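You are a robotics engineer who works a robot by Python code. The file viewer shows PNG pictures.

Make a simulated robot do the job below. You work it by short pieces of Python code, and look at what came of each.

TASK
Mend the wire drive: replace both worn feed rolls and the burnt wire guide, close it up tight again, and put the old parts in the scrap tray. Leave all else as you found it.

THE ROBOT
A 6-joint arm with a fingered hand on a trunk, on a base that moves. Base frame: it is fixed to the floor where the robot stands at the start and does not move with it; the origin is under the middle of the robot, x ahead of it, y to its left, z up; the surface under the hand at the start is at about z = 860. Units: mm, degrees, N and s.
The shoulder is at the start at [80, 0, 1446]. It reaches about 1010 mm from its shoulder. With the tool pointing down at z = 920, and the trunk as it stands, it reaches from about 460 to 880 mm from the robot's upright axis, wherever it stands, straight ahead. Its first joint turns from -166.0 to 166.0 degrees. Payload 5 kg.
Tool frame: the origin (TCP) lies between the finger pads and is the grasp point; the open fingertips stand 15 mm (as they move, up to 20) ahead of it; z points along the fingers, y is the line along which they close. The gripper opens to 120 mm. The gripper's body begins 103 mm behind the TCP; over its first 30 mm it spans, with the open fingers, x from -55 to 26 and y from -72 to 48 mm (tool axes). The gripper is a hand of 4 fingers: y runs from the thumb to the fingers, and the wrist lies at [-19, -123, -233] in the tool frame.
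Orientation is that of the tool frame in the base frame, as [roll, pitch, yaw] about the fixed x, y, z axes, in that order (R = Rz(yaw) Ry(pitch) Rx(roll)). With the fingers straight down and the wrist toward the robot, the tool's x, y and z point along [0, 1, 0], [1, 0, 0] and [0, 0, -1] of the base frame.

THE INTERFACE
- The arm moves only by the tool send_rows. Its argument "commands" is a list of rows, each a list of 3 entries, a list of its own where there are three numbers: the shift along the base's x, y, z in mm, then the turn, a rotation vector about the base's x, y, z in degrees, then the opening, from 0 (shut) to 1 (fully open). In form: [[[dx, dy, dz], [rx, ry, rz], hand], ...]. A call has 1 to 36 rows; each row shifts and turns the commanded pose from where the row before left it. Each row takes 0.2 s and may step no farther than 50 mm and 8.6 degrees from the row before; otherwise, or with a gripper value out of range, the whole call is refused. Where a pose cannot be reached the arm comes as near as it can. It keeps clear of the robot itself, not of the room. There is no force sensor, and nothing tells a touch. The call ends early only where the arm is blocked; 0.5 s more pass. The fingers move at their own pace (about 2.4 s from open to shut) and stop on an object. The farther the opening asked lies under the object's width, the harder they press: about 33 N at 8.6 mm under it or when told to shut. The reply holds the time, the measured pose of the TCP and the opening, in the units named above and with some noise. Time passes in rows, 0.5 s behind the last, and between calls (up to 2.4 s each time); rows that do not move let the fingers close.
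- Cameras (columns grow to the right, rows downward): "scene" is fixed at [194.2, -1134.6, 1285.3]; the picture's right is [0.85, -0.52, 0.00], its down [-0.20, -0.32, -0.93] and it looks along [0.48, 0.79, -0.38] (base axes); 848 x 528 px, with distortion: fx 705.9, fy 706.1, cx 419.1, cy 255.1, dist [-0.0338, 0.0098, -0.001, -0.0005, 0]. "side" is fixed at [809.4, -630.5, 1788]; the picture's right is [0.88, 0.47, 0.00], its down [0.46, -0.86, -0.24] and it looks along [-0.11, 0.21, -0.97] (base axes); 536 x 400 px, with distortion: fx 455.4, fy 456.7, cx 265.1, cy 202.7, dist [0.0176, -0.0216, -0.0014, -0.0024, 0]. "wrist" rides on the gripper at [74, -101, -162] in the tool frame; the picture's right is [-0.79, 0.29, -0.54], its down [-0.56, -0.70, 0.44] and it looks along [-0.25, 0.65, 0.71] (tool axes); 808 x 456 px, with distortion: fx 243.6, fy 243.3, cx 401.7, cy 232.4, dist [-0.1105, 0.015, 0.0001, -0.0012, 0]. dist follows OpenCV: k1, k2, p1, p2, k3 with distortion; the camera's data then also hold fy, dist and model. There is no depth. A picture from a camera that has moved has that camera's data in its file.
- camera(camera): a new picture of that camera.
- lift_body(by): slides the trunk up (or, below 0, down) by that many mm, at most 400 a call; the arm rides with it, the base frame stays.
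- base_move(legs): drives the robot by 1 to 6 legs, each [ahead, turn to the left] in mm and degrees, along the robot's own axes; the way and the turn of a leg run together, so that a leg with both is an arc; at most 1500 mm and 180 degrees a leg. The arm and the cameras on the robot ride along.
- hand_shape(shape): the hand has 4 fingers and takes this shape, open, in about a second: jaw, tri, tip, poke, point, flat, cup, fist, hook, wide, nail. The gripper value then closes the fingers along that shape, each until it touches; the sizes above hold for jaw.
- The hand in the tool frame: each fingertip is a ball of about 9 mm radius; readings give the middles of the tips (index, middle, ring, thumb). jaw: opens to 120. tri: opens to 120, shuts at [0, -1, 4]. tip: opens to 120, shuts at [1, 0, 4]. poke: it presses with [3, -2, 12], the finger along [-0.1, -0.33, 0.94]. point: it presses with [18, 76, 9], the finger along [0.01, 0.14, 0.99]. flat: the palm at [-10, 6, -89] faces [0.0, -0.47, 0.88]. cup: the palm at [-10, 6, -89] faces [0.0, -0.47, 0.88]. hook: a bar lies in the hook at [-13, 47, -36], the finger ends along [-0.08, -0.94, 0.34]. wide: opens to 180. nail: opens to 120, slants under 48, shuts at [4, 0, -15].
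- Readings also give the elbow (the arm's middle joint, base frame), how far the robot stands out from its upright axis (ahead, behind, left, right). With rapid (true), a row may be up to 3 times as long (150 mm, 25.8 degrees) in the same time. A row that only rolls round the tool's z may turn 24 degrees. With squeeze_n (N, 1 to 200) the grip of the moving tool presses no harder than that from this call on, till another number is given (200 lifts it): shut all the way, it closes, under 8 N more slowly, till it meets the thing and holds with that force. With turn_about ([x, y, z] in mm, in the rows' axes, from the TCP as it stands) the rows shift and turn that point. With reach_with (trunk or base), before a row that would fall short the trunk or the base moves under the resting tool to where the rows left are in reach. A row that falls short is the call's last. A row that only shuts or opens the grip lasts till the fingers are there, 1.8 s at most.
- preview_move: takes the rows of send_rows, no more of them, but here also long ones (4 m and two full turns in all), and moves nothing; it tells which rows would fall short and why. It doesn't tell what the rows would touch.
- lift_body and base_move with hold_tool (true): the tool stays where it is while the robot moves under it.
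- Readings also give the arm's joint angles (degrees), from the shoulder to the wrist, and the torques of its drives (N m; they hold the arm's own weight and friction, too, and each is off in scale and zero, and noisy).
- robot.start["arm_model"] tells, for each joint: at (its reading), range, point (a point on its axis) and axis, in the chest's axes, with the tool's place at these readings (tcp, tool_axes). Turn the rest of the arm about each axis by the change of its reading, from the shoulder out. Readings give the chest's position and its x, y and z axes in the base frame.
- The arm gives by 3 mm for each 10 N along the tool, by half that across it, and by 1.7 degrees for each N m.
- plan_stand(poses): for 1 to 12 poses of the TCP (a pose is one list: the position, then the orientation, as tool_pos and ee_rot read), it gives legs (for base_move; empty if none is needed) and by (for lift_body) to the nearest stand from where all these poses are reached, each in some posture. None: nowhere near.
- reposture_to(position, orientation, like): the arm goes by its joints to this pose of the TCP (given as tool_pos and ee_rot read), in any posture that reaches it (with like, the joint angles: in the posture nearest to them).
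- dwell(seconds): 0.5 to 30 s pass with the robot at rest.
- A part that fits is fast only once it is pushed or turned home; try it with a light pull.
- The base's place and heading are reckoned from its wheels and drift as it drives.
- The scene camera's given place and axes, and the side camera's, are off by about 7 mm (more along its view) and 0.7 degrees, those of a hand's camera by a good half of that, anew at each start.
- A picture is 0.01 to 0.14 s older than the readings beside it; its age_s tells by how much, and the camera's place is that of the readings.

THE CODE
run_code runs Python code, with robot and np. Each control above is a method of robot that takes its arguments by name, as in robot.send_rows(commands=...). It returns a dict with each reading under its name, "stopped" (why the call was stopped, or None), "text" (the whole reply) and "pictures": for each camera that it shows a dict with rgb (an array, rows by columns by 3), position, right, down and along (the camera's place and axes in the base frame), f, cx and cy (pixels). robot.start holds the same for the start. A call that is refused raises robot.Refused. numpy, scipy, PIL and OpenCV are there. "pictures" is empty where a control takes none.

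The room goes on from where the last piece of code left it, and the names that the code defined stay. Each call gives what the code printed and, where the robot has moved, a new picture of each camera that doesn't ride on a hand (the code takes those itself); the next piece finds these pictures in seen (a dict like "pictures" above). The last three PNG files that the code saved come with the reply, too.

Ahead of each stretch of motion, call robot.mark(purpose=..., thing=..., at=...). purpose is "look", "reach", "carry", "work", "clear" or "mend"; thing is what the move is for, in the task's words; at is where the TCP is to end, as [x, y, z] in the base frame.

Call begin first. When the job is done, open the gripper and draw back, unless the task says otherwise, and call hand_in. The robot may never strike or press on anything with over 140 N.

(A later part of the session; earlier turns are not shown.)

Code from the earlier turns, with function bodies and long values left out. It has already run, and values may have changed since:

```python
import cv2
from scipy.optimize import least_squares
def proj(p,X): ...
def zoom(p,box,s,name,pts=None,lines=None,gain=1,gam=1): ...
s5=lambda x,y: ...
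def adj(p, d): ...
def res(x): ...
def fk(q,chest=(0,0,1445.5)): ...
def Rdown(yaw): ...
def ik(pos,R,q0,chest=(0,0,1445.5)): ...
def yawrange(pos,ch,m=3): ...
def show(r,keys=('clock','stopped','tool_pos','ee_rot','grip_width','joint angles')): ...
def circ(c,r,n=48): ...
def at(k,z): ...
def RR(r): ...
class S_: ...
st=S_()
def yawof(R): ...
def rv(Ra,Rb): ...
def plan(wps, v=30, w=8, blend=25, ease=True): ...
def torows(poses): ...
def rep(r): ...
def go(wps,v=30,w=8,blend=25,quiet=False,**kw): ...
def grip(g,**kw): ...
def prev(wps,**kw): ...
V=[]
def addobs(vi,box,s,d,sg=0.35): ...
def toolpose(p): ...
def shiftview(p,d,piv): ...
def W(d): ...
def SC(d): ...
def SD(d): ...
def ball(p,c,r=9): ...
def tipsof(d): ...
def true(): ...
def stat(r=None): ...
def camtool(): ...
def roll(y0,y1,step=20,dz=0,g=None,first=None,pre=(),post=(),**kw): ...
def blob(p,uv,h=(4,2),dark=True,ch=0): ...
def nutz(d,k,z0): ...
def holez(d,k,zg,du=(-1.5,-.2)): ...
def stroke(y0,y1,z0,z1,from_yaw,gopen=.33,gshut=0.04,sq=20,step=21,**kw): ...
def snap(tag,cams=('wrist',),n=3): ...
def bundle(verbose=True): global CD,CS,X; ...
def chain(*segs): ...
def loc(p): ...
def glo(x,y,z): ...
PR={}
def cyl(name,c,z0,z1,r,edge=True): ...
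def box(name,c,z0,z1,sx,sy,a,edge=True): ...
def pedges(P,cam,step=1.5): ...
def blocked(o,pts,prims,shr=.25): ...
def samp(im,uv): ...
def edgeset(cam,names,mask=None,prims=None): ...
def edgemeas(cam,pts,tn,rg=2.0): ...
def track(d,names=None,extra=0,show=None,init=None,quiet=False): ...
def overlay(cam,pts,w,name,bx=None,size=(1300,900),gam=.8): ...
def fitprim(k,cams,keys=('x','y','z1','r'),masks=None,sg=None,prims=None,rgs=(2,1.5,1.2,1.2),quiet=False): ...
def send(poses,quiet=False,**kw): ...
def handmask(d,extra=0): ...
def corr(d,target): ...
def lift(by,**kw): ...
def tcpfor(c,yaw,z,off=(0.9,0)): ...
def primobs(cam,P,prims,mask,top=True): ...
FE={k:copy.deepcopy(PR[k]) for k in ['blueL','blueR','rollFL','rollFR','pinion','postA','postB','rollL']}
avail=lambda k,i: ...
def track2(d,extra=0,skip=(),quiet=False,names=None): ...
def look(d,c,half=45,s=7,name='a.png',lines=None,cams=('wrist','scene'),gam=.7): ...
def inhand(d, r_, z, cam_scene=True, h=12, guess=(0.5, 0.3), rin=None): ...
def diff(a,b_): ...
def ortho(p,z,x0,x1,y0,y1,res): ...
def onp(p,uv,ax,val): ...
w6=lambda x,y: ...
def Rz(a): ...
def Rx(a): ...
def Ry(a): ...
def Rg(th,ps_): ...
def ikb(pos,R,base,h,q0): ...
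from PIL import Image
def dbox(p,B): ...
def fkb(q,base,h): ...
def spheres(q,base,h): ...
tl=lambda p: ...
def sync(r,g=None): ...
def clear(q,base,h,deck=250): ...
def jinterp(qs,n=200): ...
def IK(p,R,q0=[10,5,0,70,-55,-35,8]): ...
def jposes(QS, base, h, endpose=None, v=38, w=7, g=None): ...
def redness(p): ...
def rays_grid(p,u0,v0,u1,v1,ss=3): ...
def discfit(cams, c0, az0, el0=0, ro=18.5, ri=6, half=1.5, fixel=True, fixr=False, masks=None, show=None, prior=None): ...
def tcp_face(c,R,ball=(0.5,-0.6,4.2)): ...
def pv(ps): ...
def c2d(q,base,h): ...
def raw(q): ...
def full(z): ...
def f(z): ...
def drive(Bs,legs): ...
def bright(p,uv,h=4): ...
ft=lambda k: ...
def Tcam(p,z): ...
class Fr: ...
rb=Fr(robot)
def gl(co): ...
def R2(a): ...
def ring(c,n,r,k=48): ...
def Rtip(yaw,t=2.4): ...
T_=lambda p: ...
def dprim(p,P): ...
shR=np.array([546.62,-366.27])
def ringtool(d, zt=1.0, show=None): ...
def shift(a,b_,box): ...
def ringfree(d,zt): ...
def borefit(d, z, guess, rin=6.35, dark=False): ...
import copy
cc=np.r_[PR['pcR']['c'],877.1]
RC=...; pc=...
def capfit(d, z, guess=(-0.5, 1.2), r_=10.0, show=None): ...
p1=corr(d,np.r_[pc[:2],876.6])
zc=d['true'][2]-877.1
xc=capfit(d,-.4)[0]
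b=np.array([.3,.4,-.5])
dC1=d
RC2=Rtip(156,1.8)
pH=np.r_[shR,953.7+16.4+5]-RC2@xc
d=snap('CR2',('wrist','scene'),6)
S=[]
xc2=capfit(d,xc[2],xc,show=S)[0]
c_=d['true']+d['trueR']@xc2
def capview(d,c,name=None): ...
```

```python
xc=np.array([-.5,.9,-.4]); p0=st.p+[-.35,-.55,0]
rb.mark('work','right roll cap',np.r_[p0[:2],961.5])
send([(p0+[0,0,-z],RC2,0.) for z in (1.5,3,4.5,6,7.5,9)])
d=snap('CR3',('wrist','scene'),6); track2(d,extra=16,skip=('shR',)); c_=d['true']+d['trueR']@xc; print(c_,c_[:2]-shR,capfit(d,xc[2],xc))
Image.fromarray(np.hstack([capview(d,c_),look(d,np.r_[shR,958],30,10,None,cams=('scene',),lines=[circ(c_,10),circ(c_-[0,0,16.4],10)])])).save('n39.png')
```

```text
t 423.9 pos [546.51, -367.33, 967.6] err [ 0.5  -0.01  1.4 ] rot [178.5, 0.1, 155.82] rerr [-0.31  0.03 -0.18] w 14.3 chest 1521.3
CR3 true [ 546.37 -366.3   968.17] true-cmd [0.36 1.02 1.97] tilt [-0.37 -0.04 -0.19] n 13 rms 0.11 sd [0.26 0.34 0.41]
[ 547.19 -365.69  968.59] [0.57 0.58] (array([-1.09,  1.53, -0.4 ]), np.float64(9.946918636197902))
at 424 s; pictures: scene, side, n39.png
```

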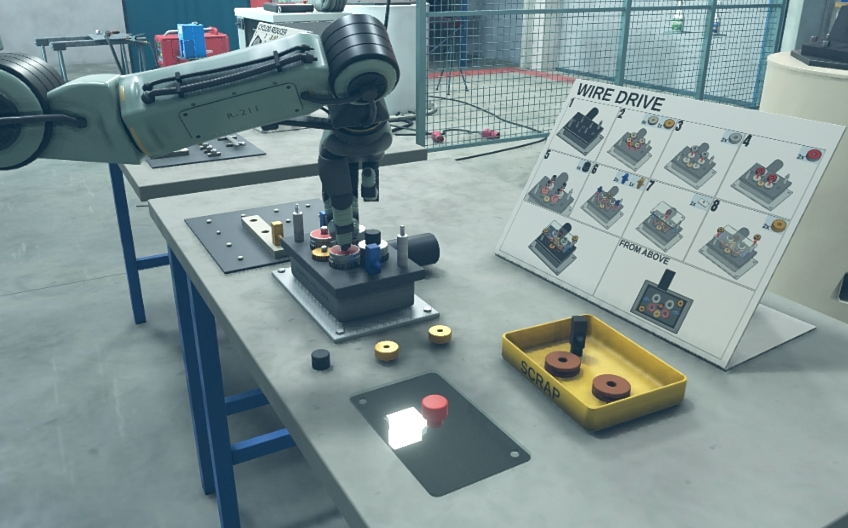

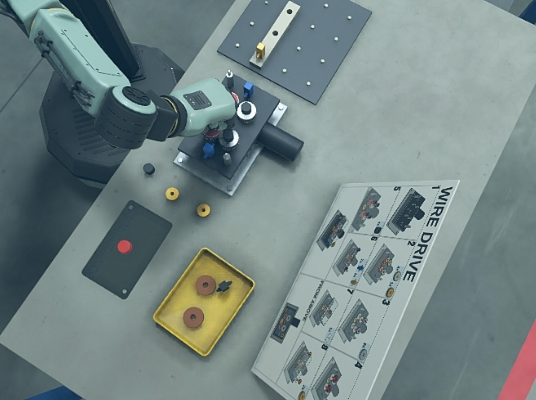

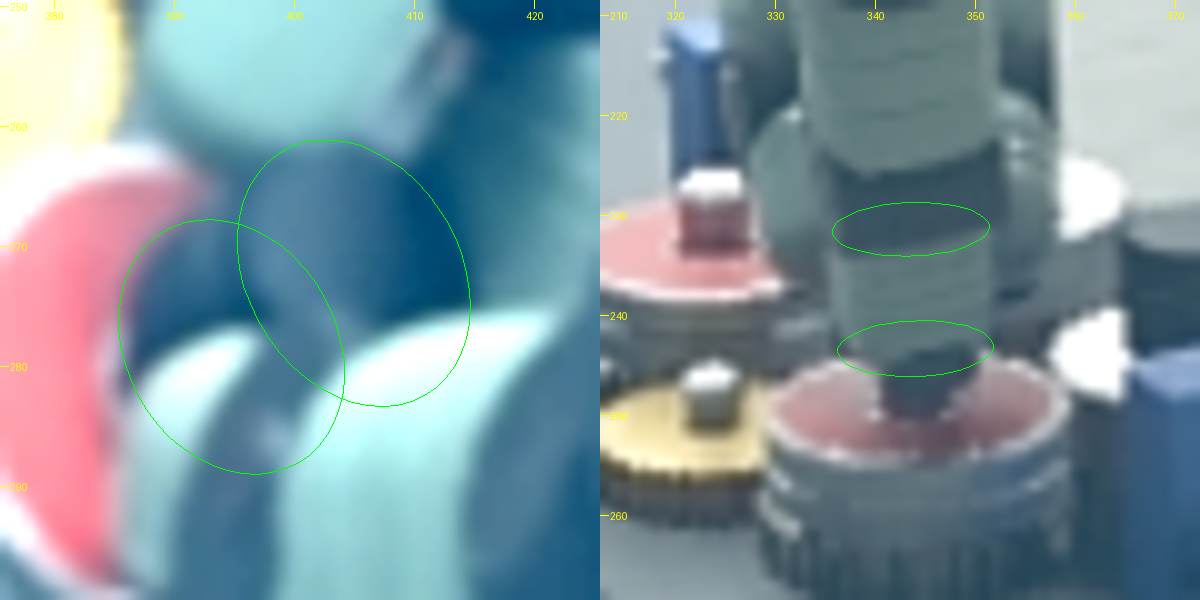

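```python
for i,v in enumerate(V):
    if 20<i<75: print(i,v['tag'],np.round(v['cmd'],1),None if 'true' not in v else np.round(v['true']-v['cmd'],1),v['r']['grip_width'],v['r']['shape'],v['r']['clock'])
```

```text
21 As [ 528.6 -258.5  991.8] None 20.4 tri 137.6
22 As [ 528.6 -258.5  992.4] None 15.0 tri 145.4
23 As [ 528.6 -258.5  994.9] None 14.9 tri 153.3
24 As [ 528.6 -258.5  995.4] None 19.7 tri 161.1
25 As [ 528.6 -258.5  995.9] None 19.9 tri 168.9
26 Ashort [ 528.6 -258.5  997.5] [ 1.7  0.4 -1.7] 20.3 tri 169.6
27 Apark [ 525. -510.  881.] None 22.0 tri 174.7
28 Adown [ 526.2 -509.3  877.5] None 40.1 tri 176.9
29 K0 [ 567.9 -334.6 1017.2] [ 0.4 -0.4  0.1] 40.0 tri 179.8
30 K1 [ 568.1 -333.7  992.6] [-0.4  0.1 -1.7] 40.0 tri 180.8
31 K2 [ 568.1 -333.7  992.6] [-0.6  0.1 -1.6] 17.4 tri 182.5
32 K3 [ 568.1 -333.7 1014.6] [-0.8 -0.1 -1.3] 16.6 tri 184.0
33 Kpark [ 500.  -650.   889.5] None 15.6 tri 188.4
34 Kdown [ 500. -650.  886.] None 15.6 tri 189.1
35 Krel [ 500. -650.  886.] None 41.1 tri 190.6
36 G0 [ 545. -450. 1040.] [-0.6  0.9 -0.4] 120.0 tip 194.1
37 G1 [ 568.5 -334.4  984.9] [-0.7 -2.6 -0.8] 38.2 tip 196.0
38 G1b [ 568.5 -334.4  984.9] [-0.7 -2.6 -0.8] 38.2 tip 196.0
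39 G2 [ 568.8 -332.2  958.3] [-1.3 -1.5 -1.8] 26.6 tip 197.5
40 G3 [ 568.8 -332.2  958.3] [-1.1 -1.4 -1.8] 8.6 tip 199.0
41 G4 [ 568.8 -332.2  962.3] [-0.8 -1.2 -2.4] 8.6 tip 199.9
42 G5 [ 568.8 -332.2 1024.3] [-0.6 -0.7 -0.8] 8.7 tip 201.7
43 Gtray [ 718. -628.  912.] None 8.6 tip 207.5
44 CR0 [ 547.4 -366.6  985.4] [-1.7  1.5 -0.3] 30.2 tip 213.6
45 CR1 [ 549.  -368.5  961. ] [-1.7  1.  -0. ] 30.2 tip 214.9
46 CR2 [ 549.  -368.5  961. ] [-1.3  0.9 -0.9] 16.3 tip 216.0
47 CR3 [ 549.  -368.5  965. ] [-2.3  1.3 -1.1] 13.9 tip 216.9
48 CR4 [ 549.  -368.5 1010. ] [-1.3  0.6 -1.3] 13.4 tip 218.9
49 CRpark [ 685.  -505.   880.5] None 14.4 tip 222.4
50 RR0 [ 548.5 -367.8  980.9] [ 0.1  1.1 -0.8] 49.8 tip 228.1
51 RR1 [ 546.7 -367.3  946.8] [-0.4  0.6 -0.9] 49.8 tip 229.4
52 RR2 [ 546.7 -367.3  946.8] [-0.1  0.7 -0.7] 34.8 tip 230.7
53 RR3 [ 546.7 -367.3  954.8] [-1.1  0.8 -1.9] 33.5 tip 231.8
54 RRtray [ 690. -706.  881.] None 33.8 tip 239.1
55 CL0 [ 551.1 -301.3  984.6] [ 0.5  1.5 -0.3] 32.7 tip 246.4
56 CL1 [ 549.8 -302.   961. ] [0.1 0.7 0.5] 32.8 tip 247.4
57 CL2 [ 549.8 -302.   961. ] [0.2 0.5 0.3] 18.3 tip 248.9
58 CL4 [ 549.8 -302.  1009. ] [0.6 1.3 0.8] 18.1 tip 250.9
59 CLpark [ 452.  -490.   880.5] None 18.0 tip 254.2
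60 RL0 [ 549.2 -300.9  981.8] [-0.3  2.7 -0.4] 45.9 tip 260.3
61 RL1 [ 550.3 -301.5  947.2] [-0.6  2.9  0.3] 46.5 tip 261.8
62 RL2 [ 550.3 -301.5  946. ] [-0.3  2.1  1. ] 34.1 tip 263.1
63 RL3 [ 550.3 -301.5  954. ] [ 0.2  2.2 -1. ] 34.0 tip 264.3
64 RLtray [ 678.  -642.   880.5] None 33.8 tip 272.1
65 N20 [628.4 -85.4 907.6] [3.1 2.9 1. ] 50.9 tip 279.6
66 N21 [625.8 -86.  878.3] [0.7 1.3 2. ] 50.9 tip 281.0
67 N21b [628.  -84.5 877.4] [0.1 1.4 2.9] 49.7 tip 281.8
68 N22 [628.  -84.5 877.4] [0.8 2.4 3. ] 40.4 tip 282.5
69 N23 [628.  -84.5 878.9] [1.3 2.2 1.6] 33.0 tip 283.8
70 NL0 [ 550.  -301.4  976.3] [1.4 2.5 0.2] 33.2 tip 288.1
71 NL1 [ 548.8 -301.2  969.3] [0.9 2.9 0.4] 33.2 tip 289.1
72 NL2 [ 549.3 -301.3  962.3] [0.7 2.6 0.1] 33.3 tip 290.5
73 NL3 [ 549.4 -301.2  945.5] [0.5 2.6 2.2] 32.7 tip 291.9
74 N10 [635.7  -1.4 902.1] [0.1 1.2 0.9] 50.2 tip 297.6
at 424 s; pictures: none, as the robot has not moved
```

```python
p0=st.p+[0,0,1.2]; ps=[]
for i,a in enumerate(np.radians([235,300,0,60,120,180,240])):
    ps.append((p0+[np.cos(a)*1.1,np.sin(a)*1.1,0],Rtip(156+[3,6,3,-1,-5,-3,0][i],1.8),0.))
ps.append((p0+[0,0,-1.2],RC2,0.))
send(ps)
d=snap('CR4b',('wrist','scene'),6); track2(d,extra=16,skip=('shR',)); c_=d['true']+d['trueR']@xc; print(c_,c_[:2]-shR,capfit(d,xc[2],xc))
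Image.fromarray(np.hstack([capview(d,c_),look(d,np.r_[shR,958],30,10,None,cams=('scene',),lines=[circ(c_,10),circ(c_-[0,0,16.4],10)])])).save('n40.png')
```

```text
t 425.9 pos [544.01, -366.98, 965.5] err [-2.    0.34 -0.7 ] rot [178.3, 0.0, 155.92] rerr [-0.09  0.04 -0.08] w 11.8 chest 1521.3
CR4b true [ 546.02 -366.87  965.48] true-cmd [ 0.01  0.45 -0.72] tilt [-0.1   0.07 -0.05] n 12 rms 0.15 sd [0.25 0.32 0.38]
[ 546.84 -366.27  965.91] [0.22 0.  ] (array([-0.56,  0.08, -0.4 ]), np.float64(9.95779683718503))
at 426 s; pictures: scene, side, n40.png
```

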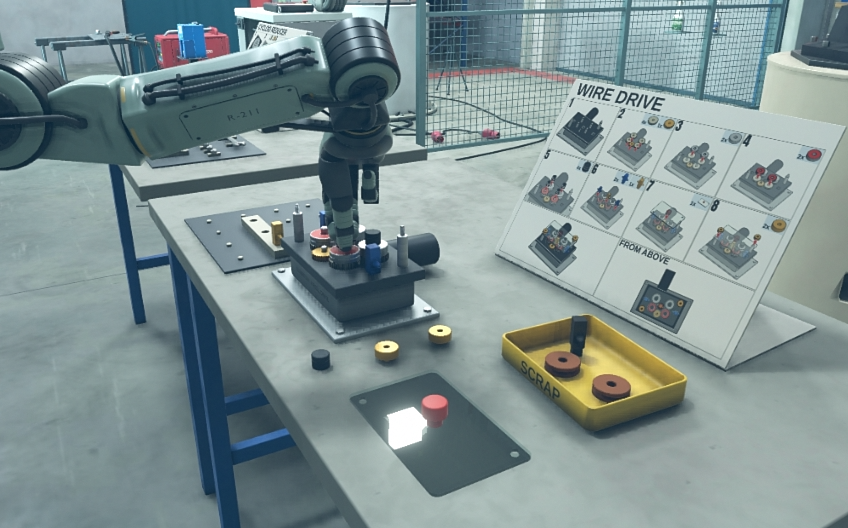

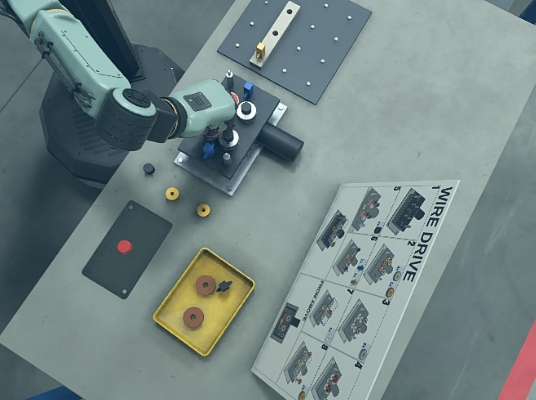

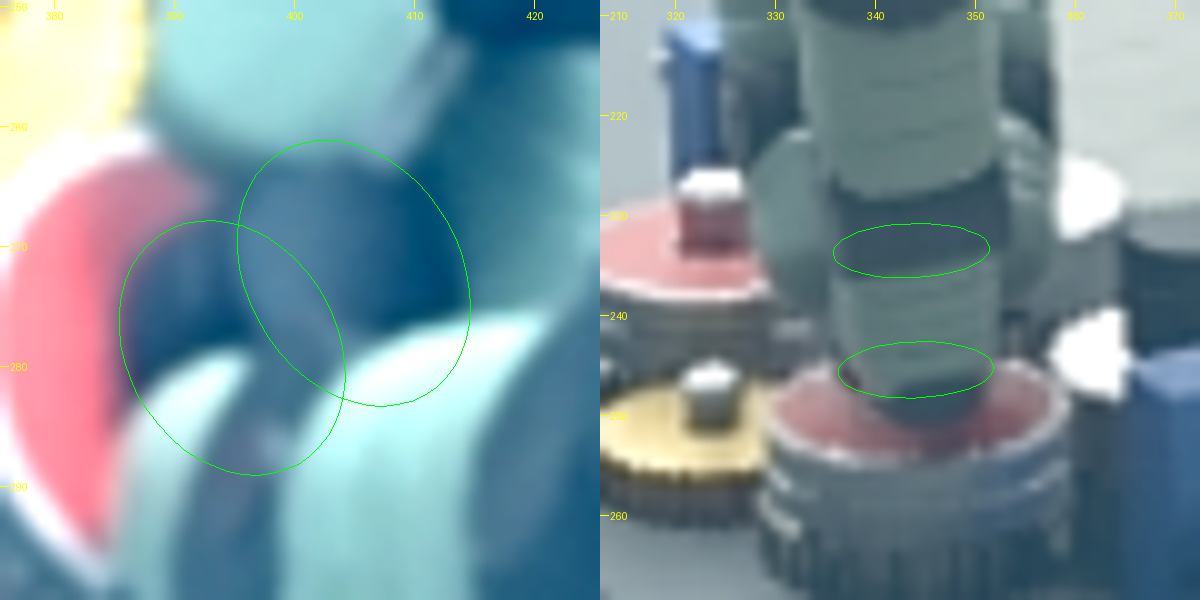

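```python
p0=st.p.copy()
send([(p0+[0,0,-z],RC2,0.) for z in (2,4.5,7,8.5)])
d=snap('CR5',('wrist','scene'),6); track2(d,extra=16,skip=('shR',)); c_=d['true']+d['trueR']@xc; print(c_,c_[:2]-shR,capfit(d,xc[2],xc))
Image.fromarray(np.hstack([capview(d,c_),look(d,np.r_[shR,958],30,10,None,cams=('scene',),lines=[circ(c_,10),circ(c_-[0,0,16.4],10)])])).save('n41.png')
```

```text
t 427.1 pos [545.41, -367.01, 960.9] err [-0.6   0.31  3.2 ] rot [178.3, 0.1, 155.82] rerr [-0.13 -0.05 -0.18] w 13.7 chest 1521.7
CR5 true [ 545.95 -366.79  960.15] true-cmd [-0.06  0.54  2.45] tilt [-0.14 -0.07 -0.16] n 11 rms 0.18 sd [0.26 0.33 0.39]
[ 546.77 -366.18  960.58] [0.15 0.09] (array([-0.69,  0.91, -0.4 ]), np.float64(9.987090388636386))
at 427 s; pictures: scene, side, n41.png
```

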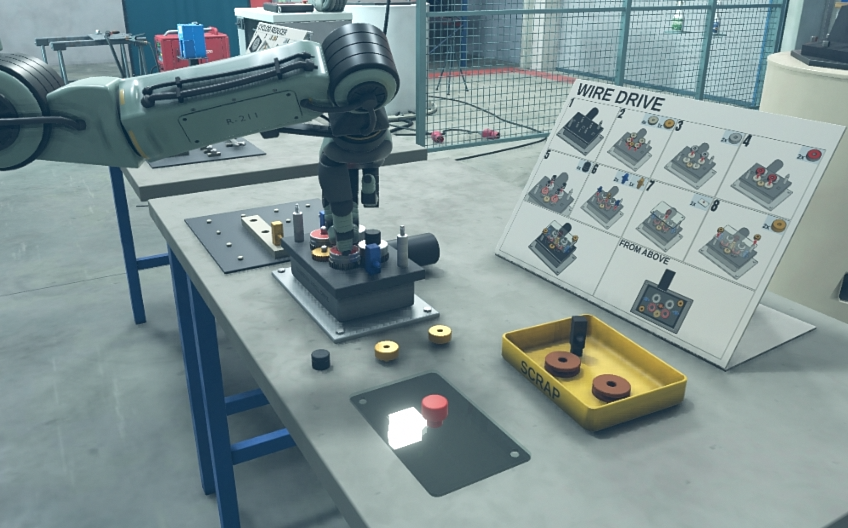

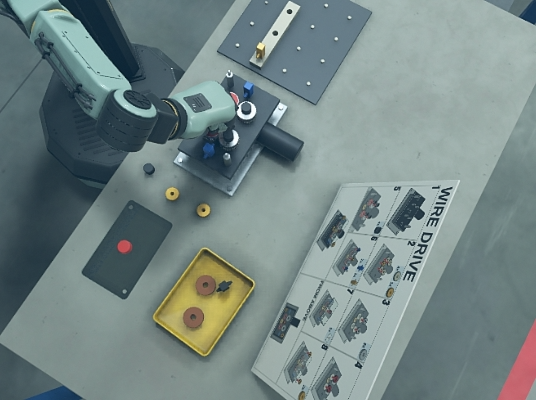

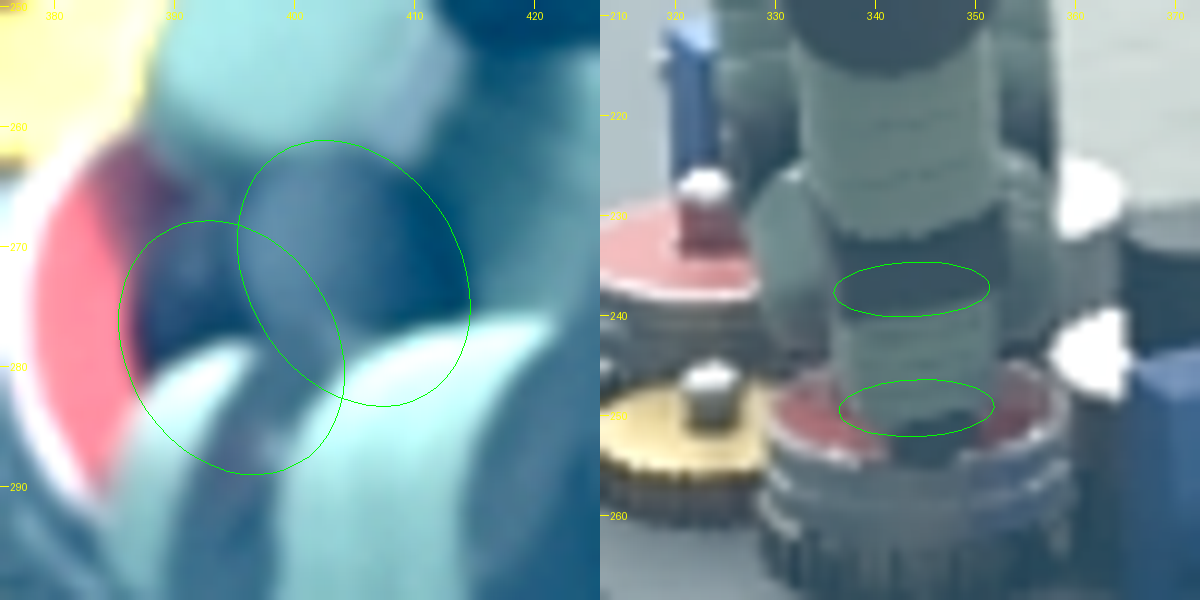

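```python
dP=d; p0=st.p.copy()
send([(p0+[0,0,3],RC2,0.),(p0+[0,0,5.3],RC2,0.)])
d=snap('CR6',('wrist','scene'),6); track2(d,extra=16,skip=('shR',)); c_=d['true']+d['trueR']@xc; print(c_,c_[:2]-shR,capfit(d,xc[2],xc))
Image.fromarray(np.hstack([capview(dP,dP['true']+dP['trueR']@xc),capview(d,c_)])).save('n42.png')
Image.fromarray(np.hstack([look(v,np.r_[shR,955],25,10,None,cams=('scene',)) for v in (V[46],V[47],dP,d) if 'scene' in v])).save('n43.png')
```

```text
t 427.9 pos [545.8, -367.61, 960.9] err [-0.21 -0.29 -2.1 ] rot [178.4, 0.0, 155.82] rerr [-0.18  0.08 -0.18] w 13.5 chest 1521.5
CR6 true [ 545.57 -367.1   961.85] true-cmd [-0.44  0.22 -1.15] tilt [-0.17  0.09 -0.13] n 11 rms 0.16 sd [0.26 0.31 0.37]
[ 546.39 -366.49  962.27] [-0.23 -0.22] (array([-0.03,  0.43, -0.4 ]), np.float64(9.976446844194813))
at 428 s; pictures: scene, side, n42.png, n43.png
```

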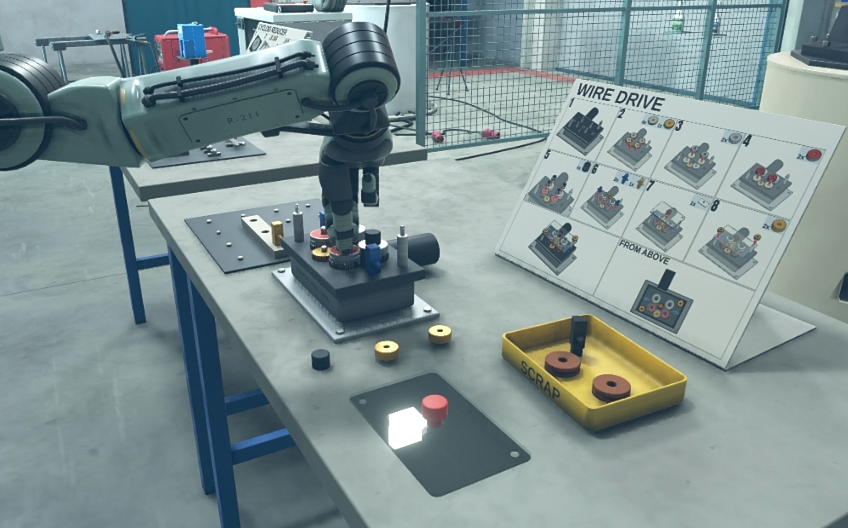

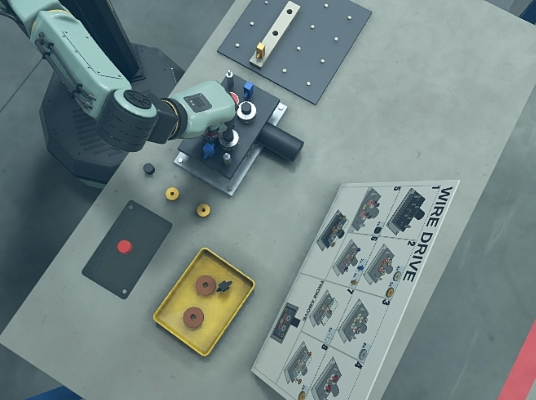

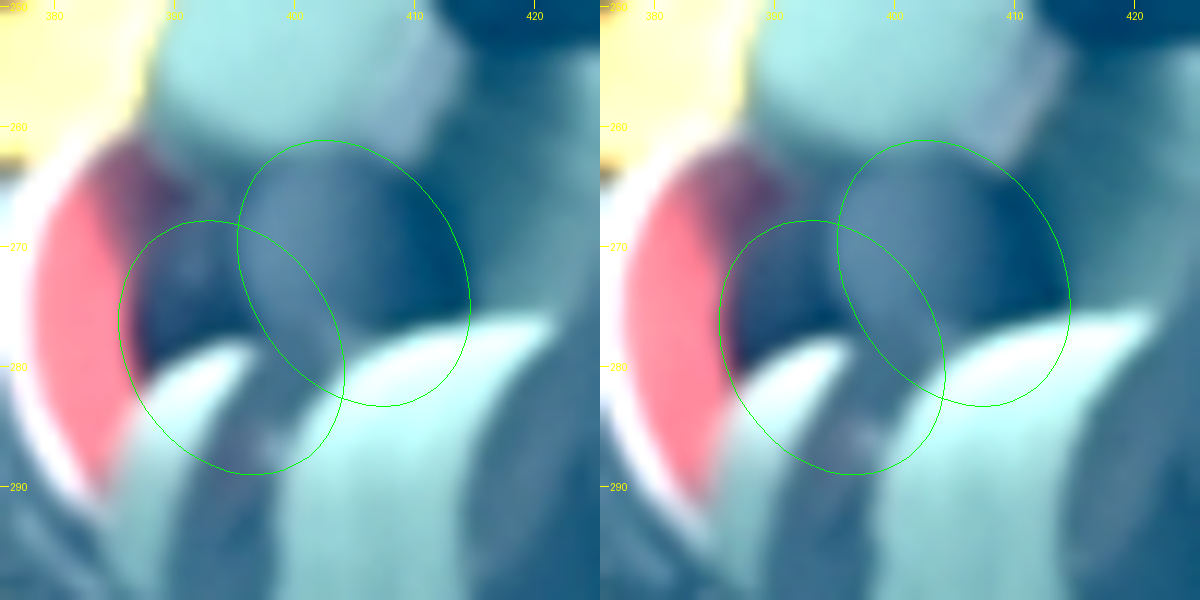

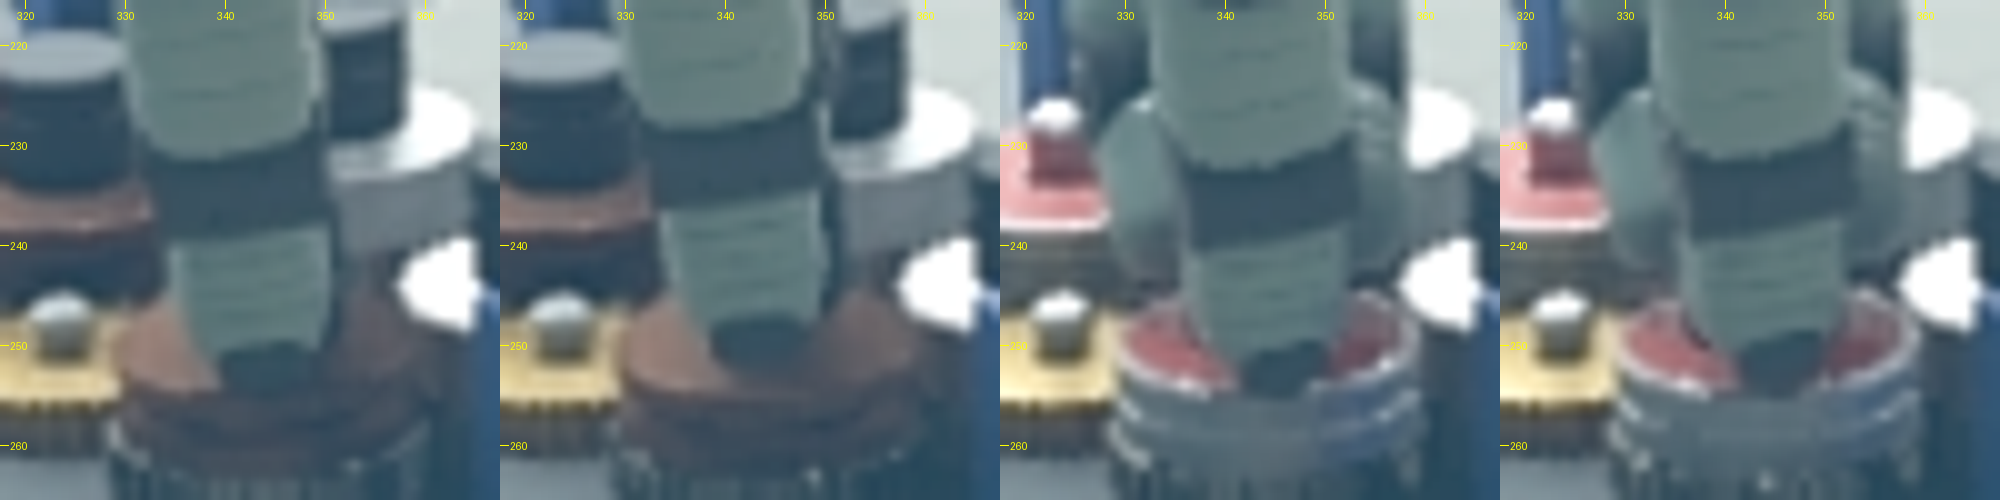

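```python
dQ=d
send([(st.p+[0,0,1.8],RC2,0.)])
d=snap('CR7',('wrist','scene'),6); track2(d,extra=16,skip=('shR',)); c_=d['true']+d['trueR']@xc; print(c_,c_[:2]-shR,capfit(d,xc[2],xc))
print('roll shift',shift(dQ,d,(372,262,383,292)),'cap edge shift',shift(dQ,d,(383,268,398,277)))
Image.fromarray(np.hstack([capview(dQ,dQ['true']+dQ['trueR']@xc),capview(d,c_)])).save('n44.png')
```

```text
t 428.4 pos [545.12, -366.7, 963.6] err [-0.89  0.62 -1.2 ] rot [178.4, -0.1, 155.82] rerr [-0.14  0.17 -0.18] w 13.4 chest 1521.6
CR7 true [ 545.96 -366.7   963.46] true-cmd [-0.05  0.63 -1.34] tilt [-0.15  0.14 -0.11] n 11 rms 0.15 sd [0.25 0.32 0.38]
[ 546.78 -366.09  963.88] [0.16 0.18] (array([-0.02,  0.39, -0.4 ]), np.float64(9.976523215616158))
roll shift [-1.11  0.68] cap edge shift [-0.13  0.97]
at 428 s; pictures: scene, side, n44.png
```

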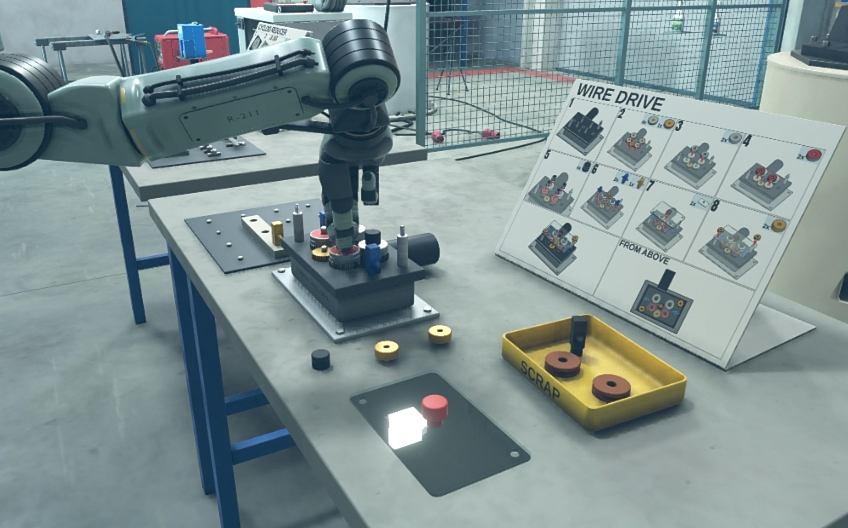

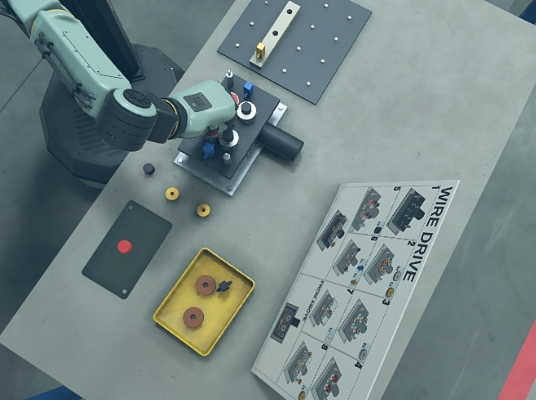

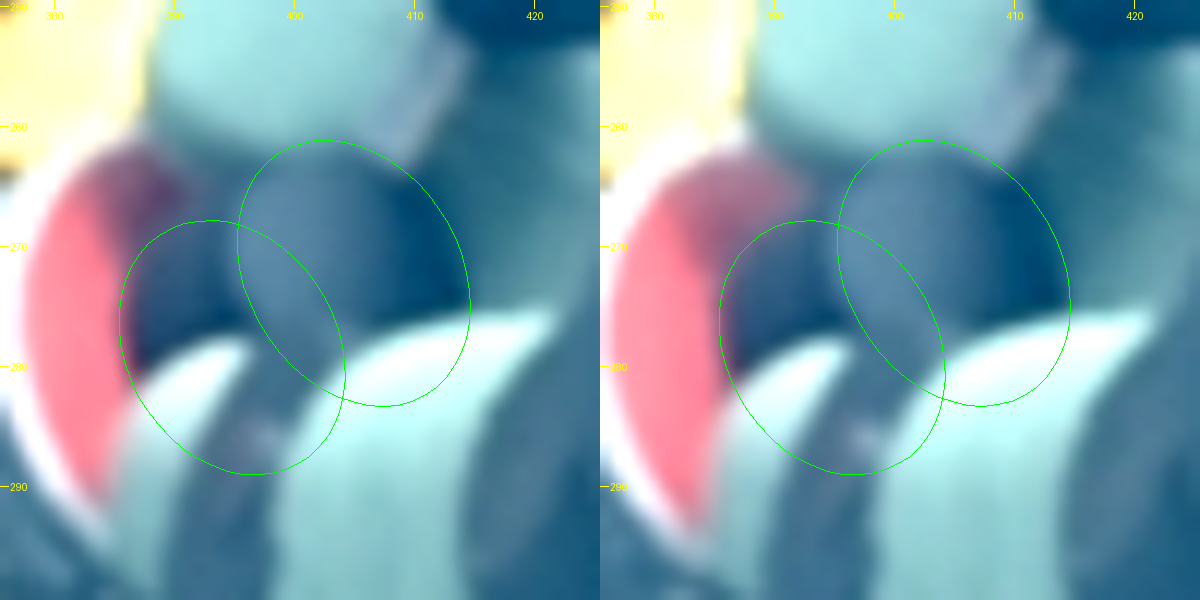

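```python
p0=st.p.copy()
send([(p0,RC2,.2),(p0,RC2,0.)]+[(p0+[0,0,-z],RC2,0.) for z in (1,4,8,11.5)],squeeze_n=32)
d=snap('CR8',('wrist','scene'),4); track2(d,extra=16,skip=('shR',)); print(capfit(d,xc[2],xc))
zu=d['true'][2]+2.3+1.0     # command at which the load is gone
send([(np.r_[p0[:2],(st.p[2]+zu)/2+1],RC2,0.),(np.r_[p0[:2],zu],RC2,0.),(np.r_[p0[:2],zu+2.8],RC2,0.)])
d2=snap('CR9',('wrist','scene'),4); track2(d2,extra=16,skip=('shR',)); print(capfit(d2,xc[2],xc))
Image.fromarray(np.hstack([capview(v,np.r_[shR,961.9]) for v in (d,d2)])).save('n45.png')
```

```text
t 431.3 pos [545.78, -368.61, 962.8] err [-0.23 -1.29  9.5 ] rot [178.1, 0.4, 155.72] rerr [-0.07 -0.41 -0.28] w 11.0 chest 1522.3
CR8 true [ 547.94 -367.85  961.77] true-cmd [ 1.93 -0.52  8.47] tilt [-0.08 -0.46 -0.22] n 11 rms 0.14 sd [0.28 0.36 0.42]
(array([ 1.9 , -0.57, -0.4 ]), np.float64(10.022620778923022))
t 432.3 pos [546.48, -368.53, 963.7] err [ 0.47 -1.21 -4.17] rot [178.3, 0.1, 155.72] rerr [-0.13 -0.05 -0.28] w 9.8 chest 1521.1
CR9 true [ 547.14 -368.36  964.54] true-cmd [ 1.13 -1.04 -3.32] tilt [-0.16 -0.01 -0.24] n 13 rms 0.23 sd [0.25 0.31 0.36]
(array([ 2.4 , -1.69, -0.4 ]), np.float64(10.011591132045421))
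at 432 s; pictures: scene, side, n45.png
```

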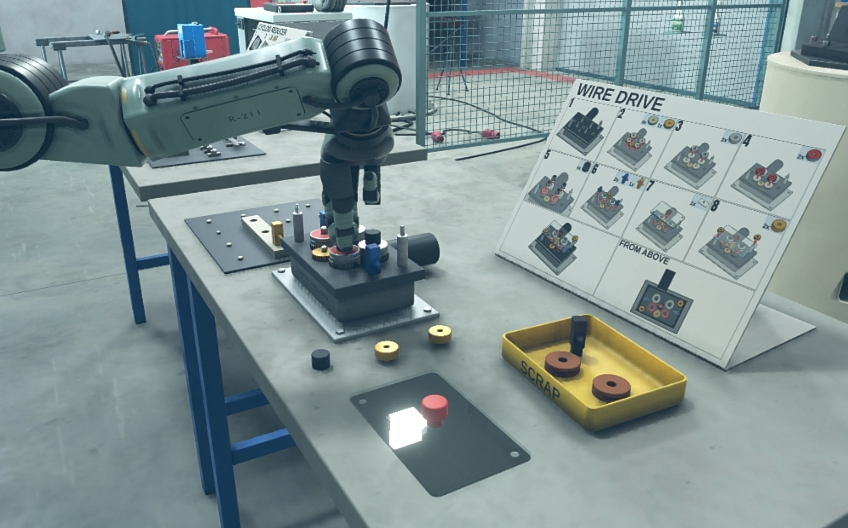

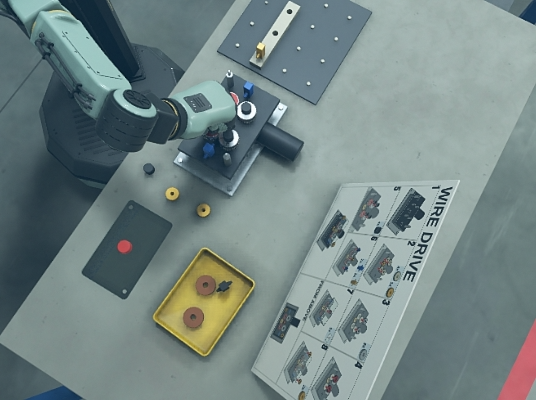

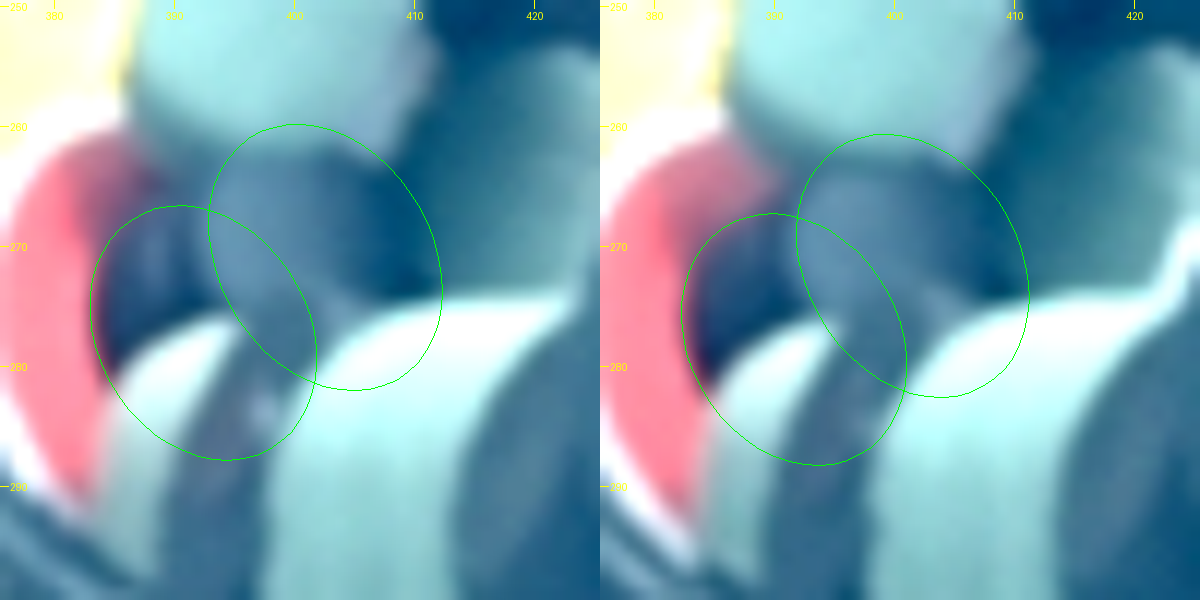

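```python
b=np.array([.3,.5,-.8]); p0=st.p.copy()
cyl('capR',shR,945.5,961.9,10); PR.pop('pcR'); FE.pop('shR'); 
RC=Rtip(150,1.8); cc=np.r_[PR['pcL']['c'],877.0]; pc=cc-RC@np.array([-.3,.8,0.6])
rb.mark('clear','right roll cap',p0+[0,0,25])
send([(p0+[0,0,-2.5],RC2,.2),(p0+[0,0,4],RC2,.22),(p0+[0,0,22],RC2,.24)],quiet=True,squeeze_n=18)
rb.mark('reach','left roll cap',pc)
go([((530,-388,1002),None,.27),((475,-458,985),RC,.28),(pc+[0,0,45]-b,RC,.28),(pc+[0,0,1.5]-b,RC,.28)],v=30,blend=20)
d=snap('CL0',('wrist','scene','side'),6); track2(d); S=[]; print(capfit(d,d['true'][2]-877,(0,0.5),show=S), d['trueR'].T@(cc-d['true']))
fitprim('capR',[SC(d),SD(d)],keys=('z',)); tmp=copy.deepcopy(PR); fitprim('capFR',[SC(d),SD(d)],keys=('z',),prims=tmp)
Image.fromarray(np.hstack(S+[look(d,np.r_[shR,955],30,9,None,cams=('scene',),lines=[circ(np.r_[shR,961.9],10)])])).save('n46.png')
```

```text
t 435.6 pos [454.42, -487.21, 879.4] err [ 1.16 -1.01 -0.47] rot [178.1, 0.0, 150.02] rerr [ 0.09 -0.05  0.02] w 33.5 chest 1520.5
CL0 true [ 455.34 -486.76  880.27] true-cmd [ 2.08 -0.56  0.39] tilt [ 0.14 -0.08 -0.02] n 5 rms 0.39 sd [0.63 0.67 0.36]
(array([1.35, 0.08, 3.27]), np.float64(9.996604516562522)) [1.78 0.73 3.3 ]
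capR {'z': 961.9} d [0.] n [6, 54]
capFR {'z': 961.97} d [-0.13] n [53, 56]
at 436 s; pictures: scene, side, n46.png
```

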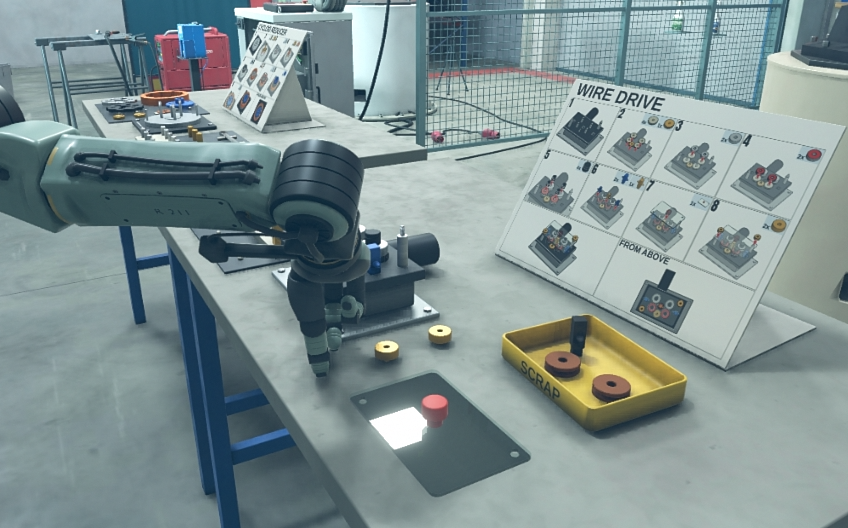

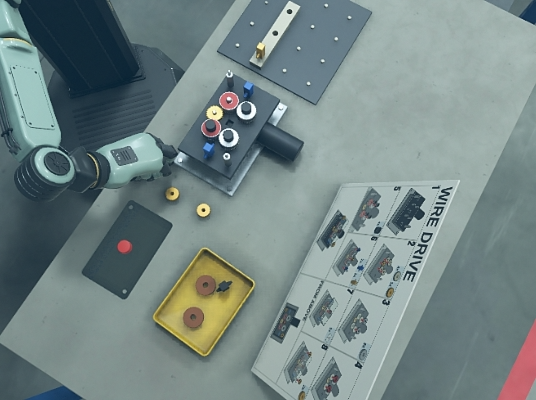

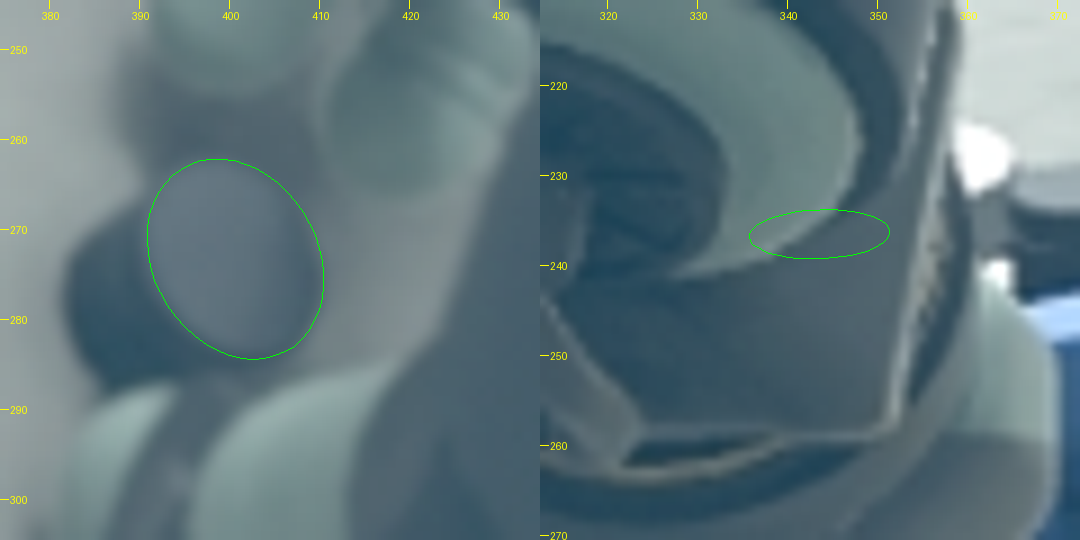

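```python
PR['capR']['z1']=961.9; PR['capFR']['z1']=962.1; PR.pop('pcL')
shL=np.array([549.72,-298.5]); p1=st.p+RC@np.array([1.6,-.4,2.3])
send([(p1,RC,.24),(p1,RC,0.)],squeeze_n=18,quiet=True)
d=snap('CL1',('wrist',),5); track2(d); zc=.6; xc=capfit(d,zc,(-.3,.6))[0]; print(xc,st.last['tool_pos'],st.last['fingertips']); dC1=d
RC2=Rtip(153,1.8); b=np.array([.3,.5,-.8]); pH=np.r_[shL,953.4+16.4+3.5]-RC2@np.array([-.4,.9,zc])
rb.mark('carry','left roll cap',np.r_[pH[:2],962.5])
go([(st.p+[0,0,35],None,None),((470,-440,975),None,None),(pH+[-14,-24,28]-b,RC2,None),(pH+[0,0,13]-b,RC2,None),(pH-b,RC2,None)],v=28,w=7,blend=14)
d=snap('CL2',('wrist','scene'),6); track2(d,extra=16,skip=('shL',)); S=[]; xc2=capfit(d,zc,xc,show=S)[0]; c_=d['true']+d['trueR']@xc2; print(xc2,c_,c_[:2]-shL)
Image.fromarray(np.hstack([capview(d,c_),look(d,np.r_[shL,958],30,10,None,cams=('scene',),lines=[circ(c_,10),circ(c_-[0,0,16.4],10)])])).save('n47.png')
```

```text
CL1 true [ 452.9  -485.93  877.89] true-cmd [ 1.19 -0.25  0.33] tilt [ 0.05 -0.15 -0.08] n 4 rms 0.41 sd [0.6  0.63 0.33]
[-0.46  1.36  0.6 ] [452.14, -486.26, 877.5] [[10.9, 12.6, 5.5], [-11.6, 13.1, 4.4], [-32.8, -8.7, -67.3], [-0.1, -17.0, 3.1]]
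t 440.1 pos [547.77, -300.54, 974.4] err [-0.88 -0.9  -0.27] rot [178.2, 0.0, 153.02] rerr [ 0.   -0.    0.02] w 11.7 chest 1520.5
CL2 true [ 548.85 -298.76  973.92] true-cmd [ 0.2   0.88 -0.75] tilt [ 0.06 -0.03  0.17] n 18 rms 0.18 sd [0.14 0.08 0.19]
[-0.6   1.11  0.6 ] [ 549.89 -298.02  973.35] [0.17 0.48]
at 440 s; pictures: scene, side, n47.png
```

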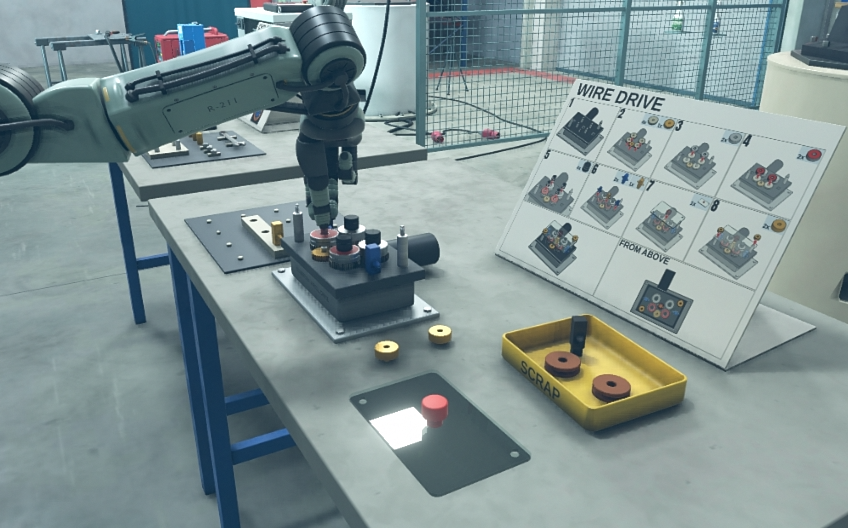

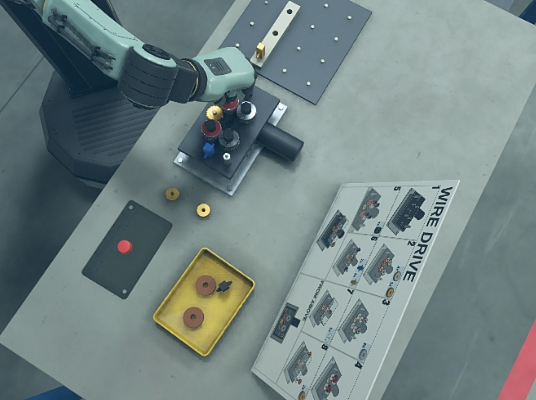

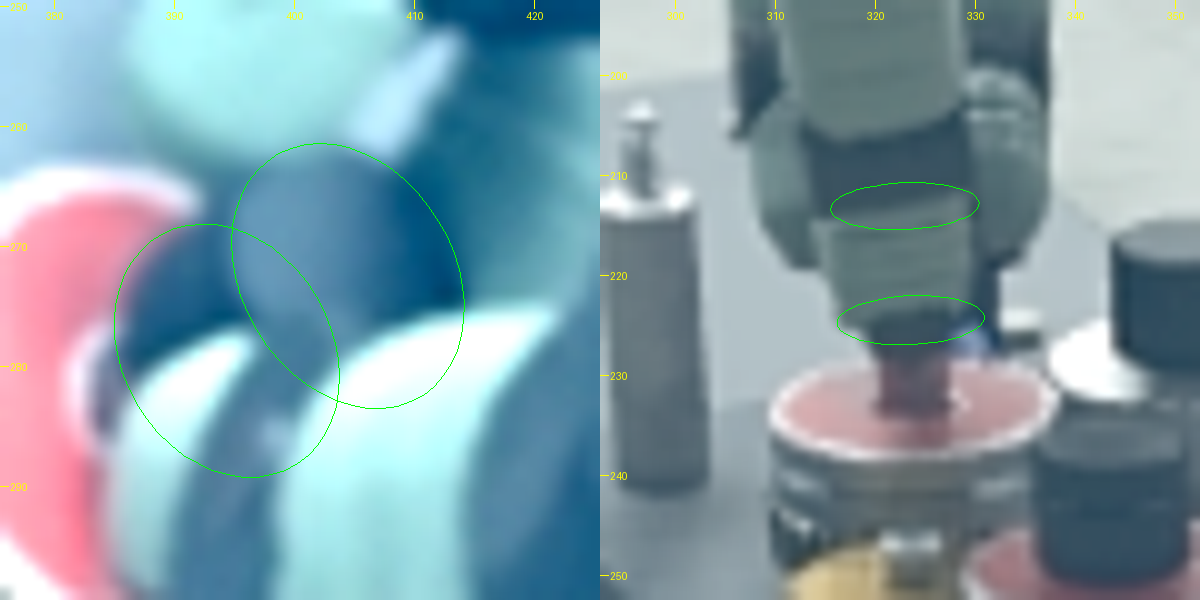

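```python
xc=xc2; p0=st.p+[-.35,-.8,0]
rb.mark('work','left roll cap',np.r_[p0[:2],962.5])
send([(p0+[dx,dy,-z],Rtip(153+a,1.8),0.) for dx,dy,z,a in ((-.1,-.2,1.8,0),(-.1,-.2,3.4,2),(0,0,4.6,5),(0,.1,5.6,2),(0,.2,6.6,-2),(0,.2,7.6,0))])
d=snap('CL3',('wrist','scene'),5); track2(d,extra=16,skip=('shL',)); c_=d['true']+d['trueR']@xc; print(c_,c_[:2]-shL,capfit(d,xc[2],xc))
```

```text
t 441.7 pos [548.08, -299.84, 967.7] err [-0.22  0.4   0.63] rot [178.0, 0.1, 152.82] rerr [ 0.13 -0.18 -0.18] w 11.7 chest 1520.5
CL3 true [ 549.04 -298.95  966.27] true-cmd [ 0.74  1.29 -0.8 ] tilt [ 0.13 -0.16 -0.09] n 16 rms 0.16 sd [0.14 0.07 0.17]
[ 550.09 -298.22  965.71] [0.37 0.28] (array([-0.52,  1.44,  0.6 ]), np.float64(10.004827898216675))
at 442 s; pictures: scene, side
```

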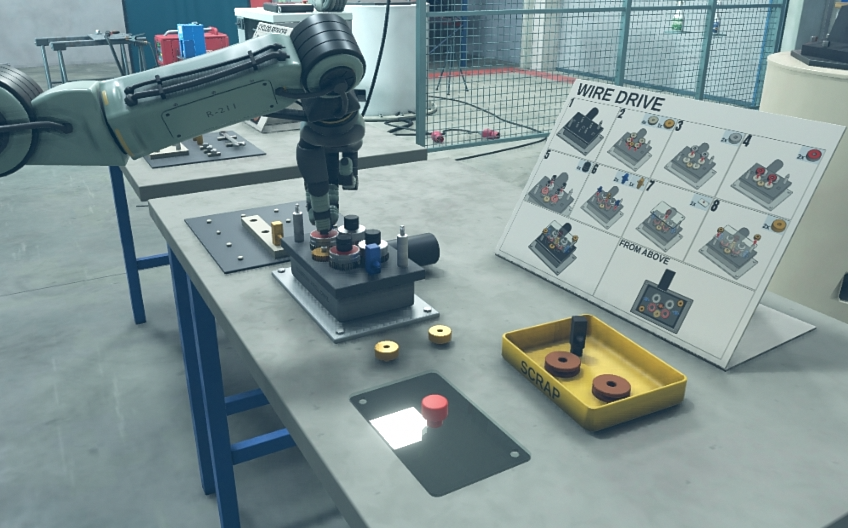

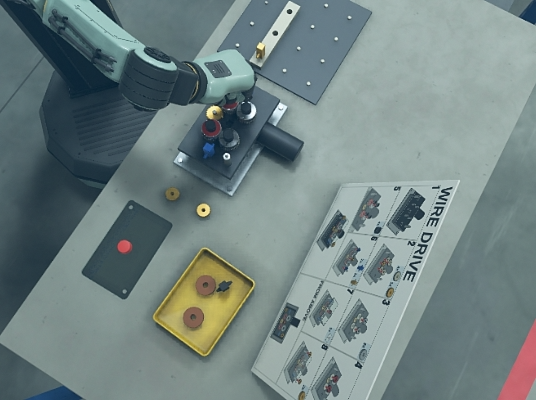

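```python
p0=st.p+[.3,.4,0]
send([(p0+[0,0,-z],RC2,0.) for z in (2,5,9,12.5,14.5)],squeeze_n=32)
d=snap('CL4',('wrist','scene'),4); track2(d,extra=16,skip=('shL',)); print(capfit(d,xc[2],xc))
zu=d['true'][2]+2.3+.8
send([(np.r_[p0[:2],(st.p[2]+zu)/2+1],RC2,0.),(np.r_[p0[:2],zu],RC2,0.),(np.r_[p0[:2],zu+2.6],RC2,0.)])
d2=snap('CL5',('wrist','scene'),4); track2(d2,extra=16,skip=('shL',)); print(capfit(d2,xc[2],xc))
Image.fromarray(np.hstack([capview(v,np.r_[shL,961.9]) for v in (d,d2)])).save('n48.png')
```

```text
t 443.0 pos [548.16, -300.85, 959.9] err [-0.44 -1.01  7.33] rot [177.8, 0.2, 153.02] rerr [ 0.27 -0.36  0.02] w 9.1 chest 1521.4
CL4 true [ 549.25 -299.48  959.65] true-cmd [0.66 0.36 7.07] tilt [ 0.27 -0.34 -0.03] n 18 rms 0.13 sd [0.14 0.07 0.17]
(array([-0.59,  2.46,  0.6 ]), np.float64(9.978222550876678))
t 443.8 pos [548.16, -301.25, 962.2] err [-0.44 -1.41 -3.15] rot [178.1, 0.0, 152.82] rerr [ 0.09 -0.05 -0.18] w 8.0 chest 1521.8
CL5 true [ 549.08 -299.66  961.71] true-cmd [ 0.48  0.18 -3.64] tilt [ 0.14  0.02 -0.12] n 16 rms 0.1 sd [0.14 0.08 0.18]
(array([-0.42,  1.14,  0.6 ]), np.float64(10.007485931526734))
at 444 s; pictures: scene, side, n48.png
```

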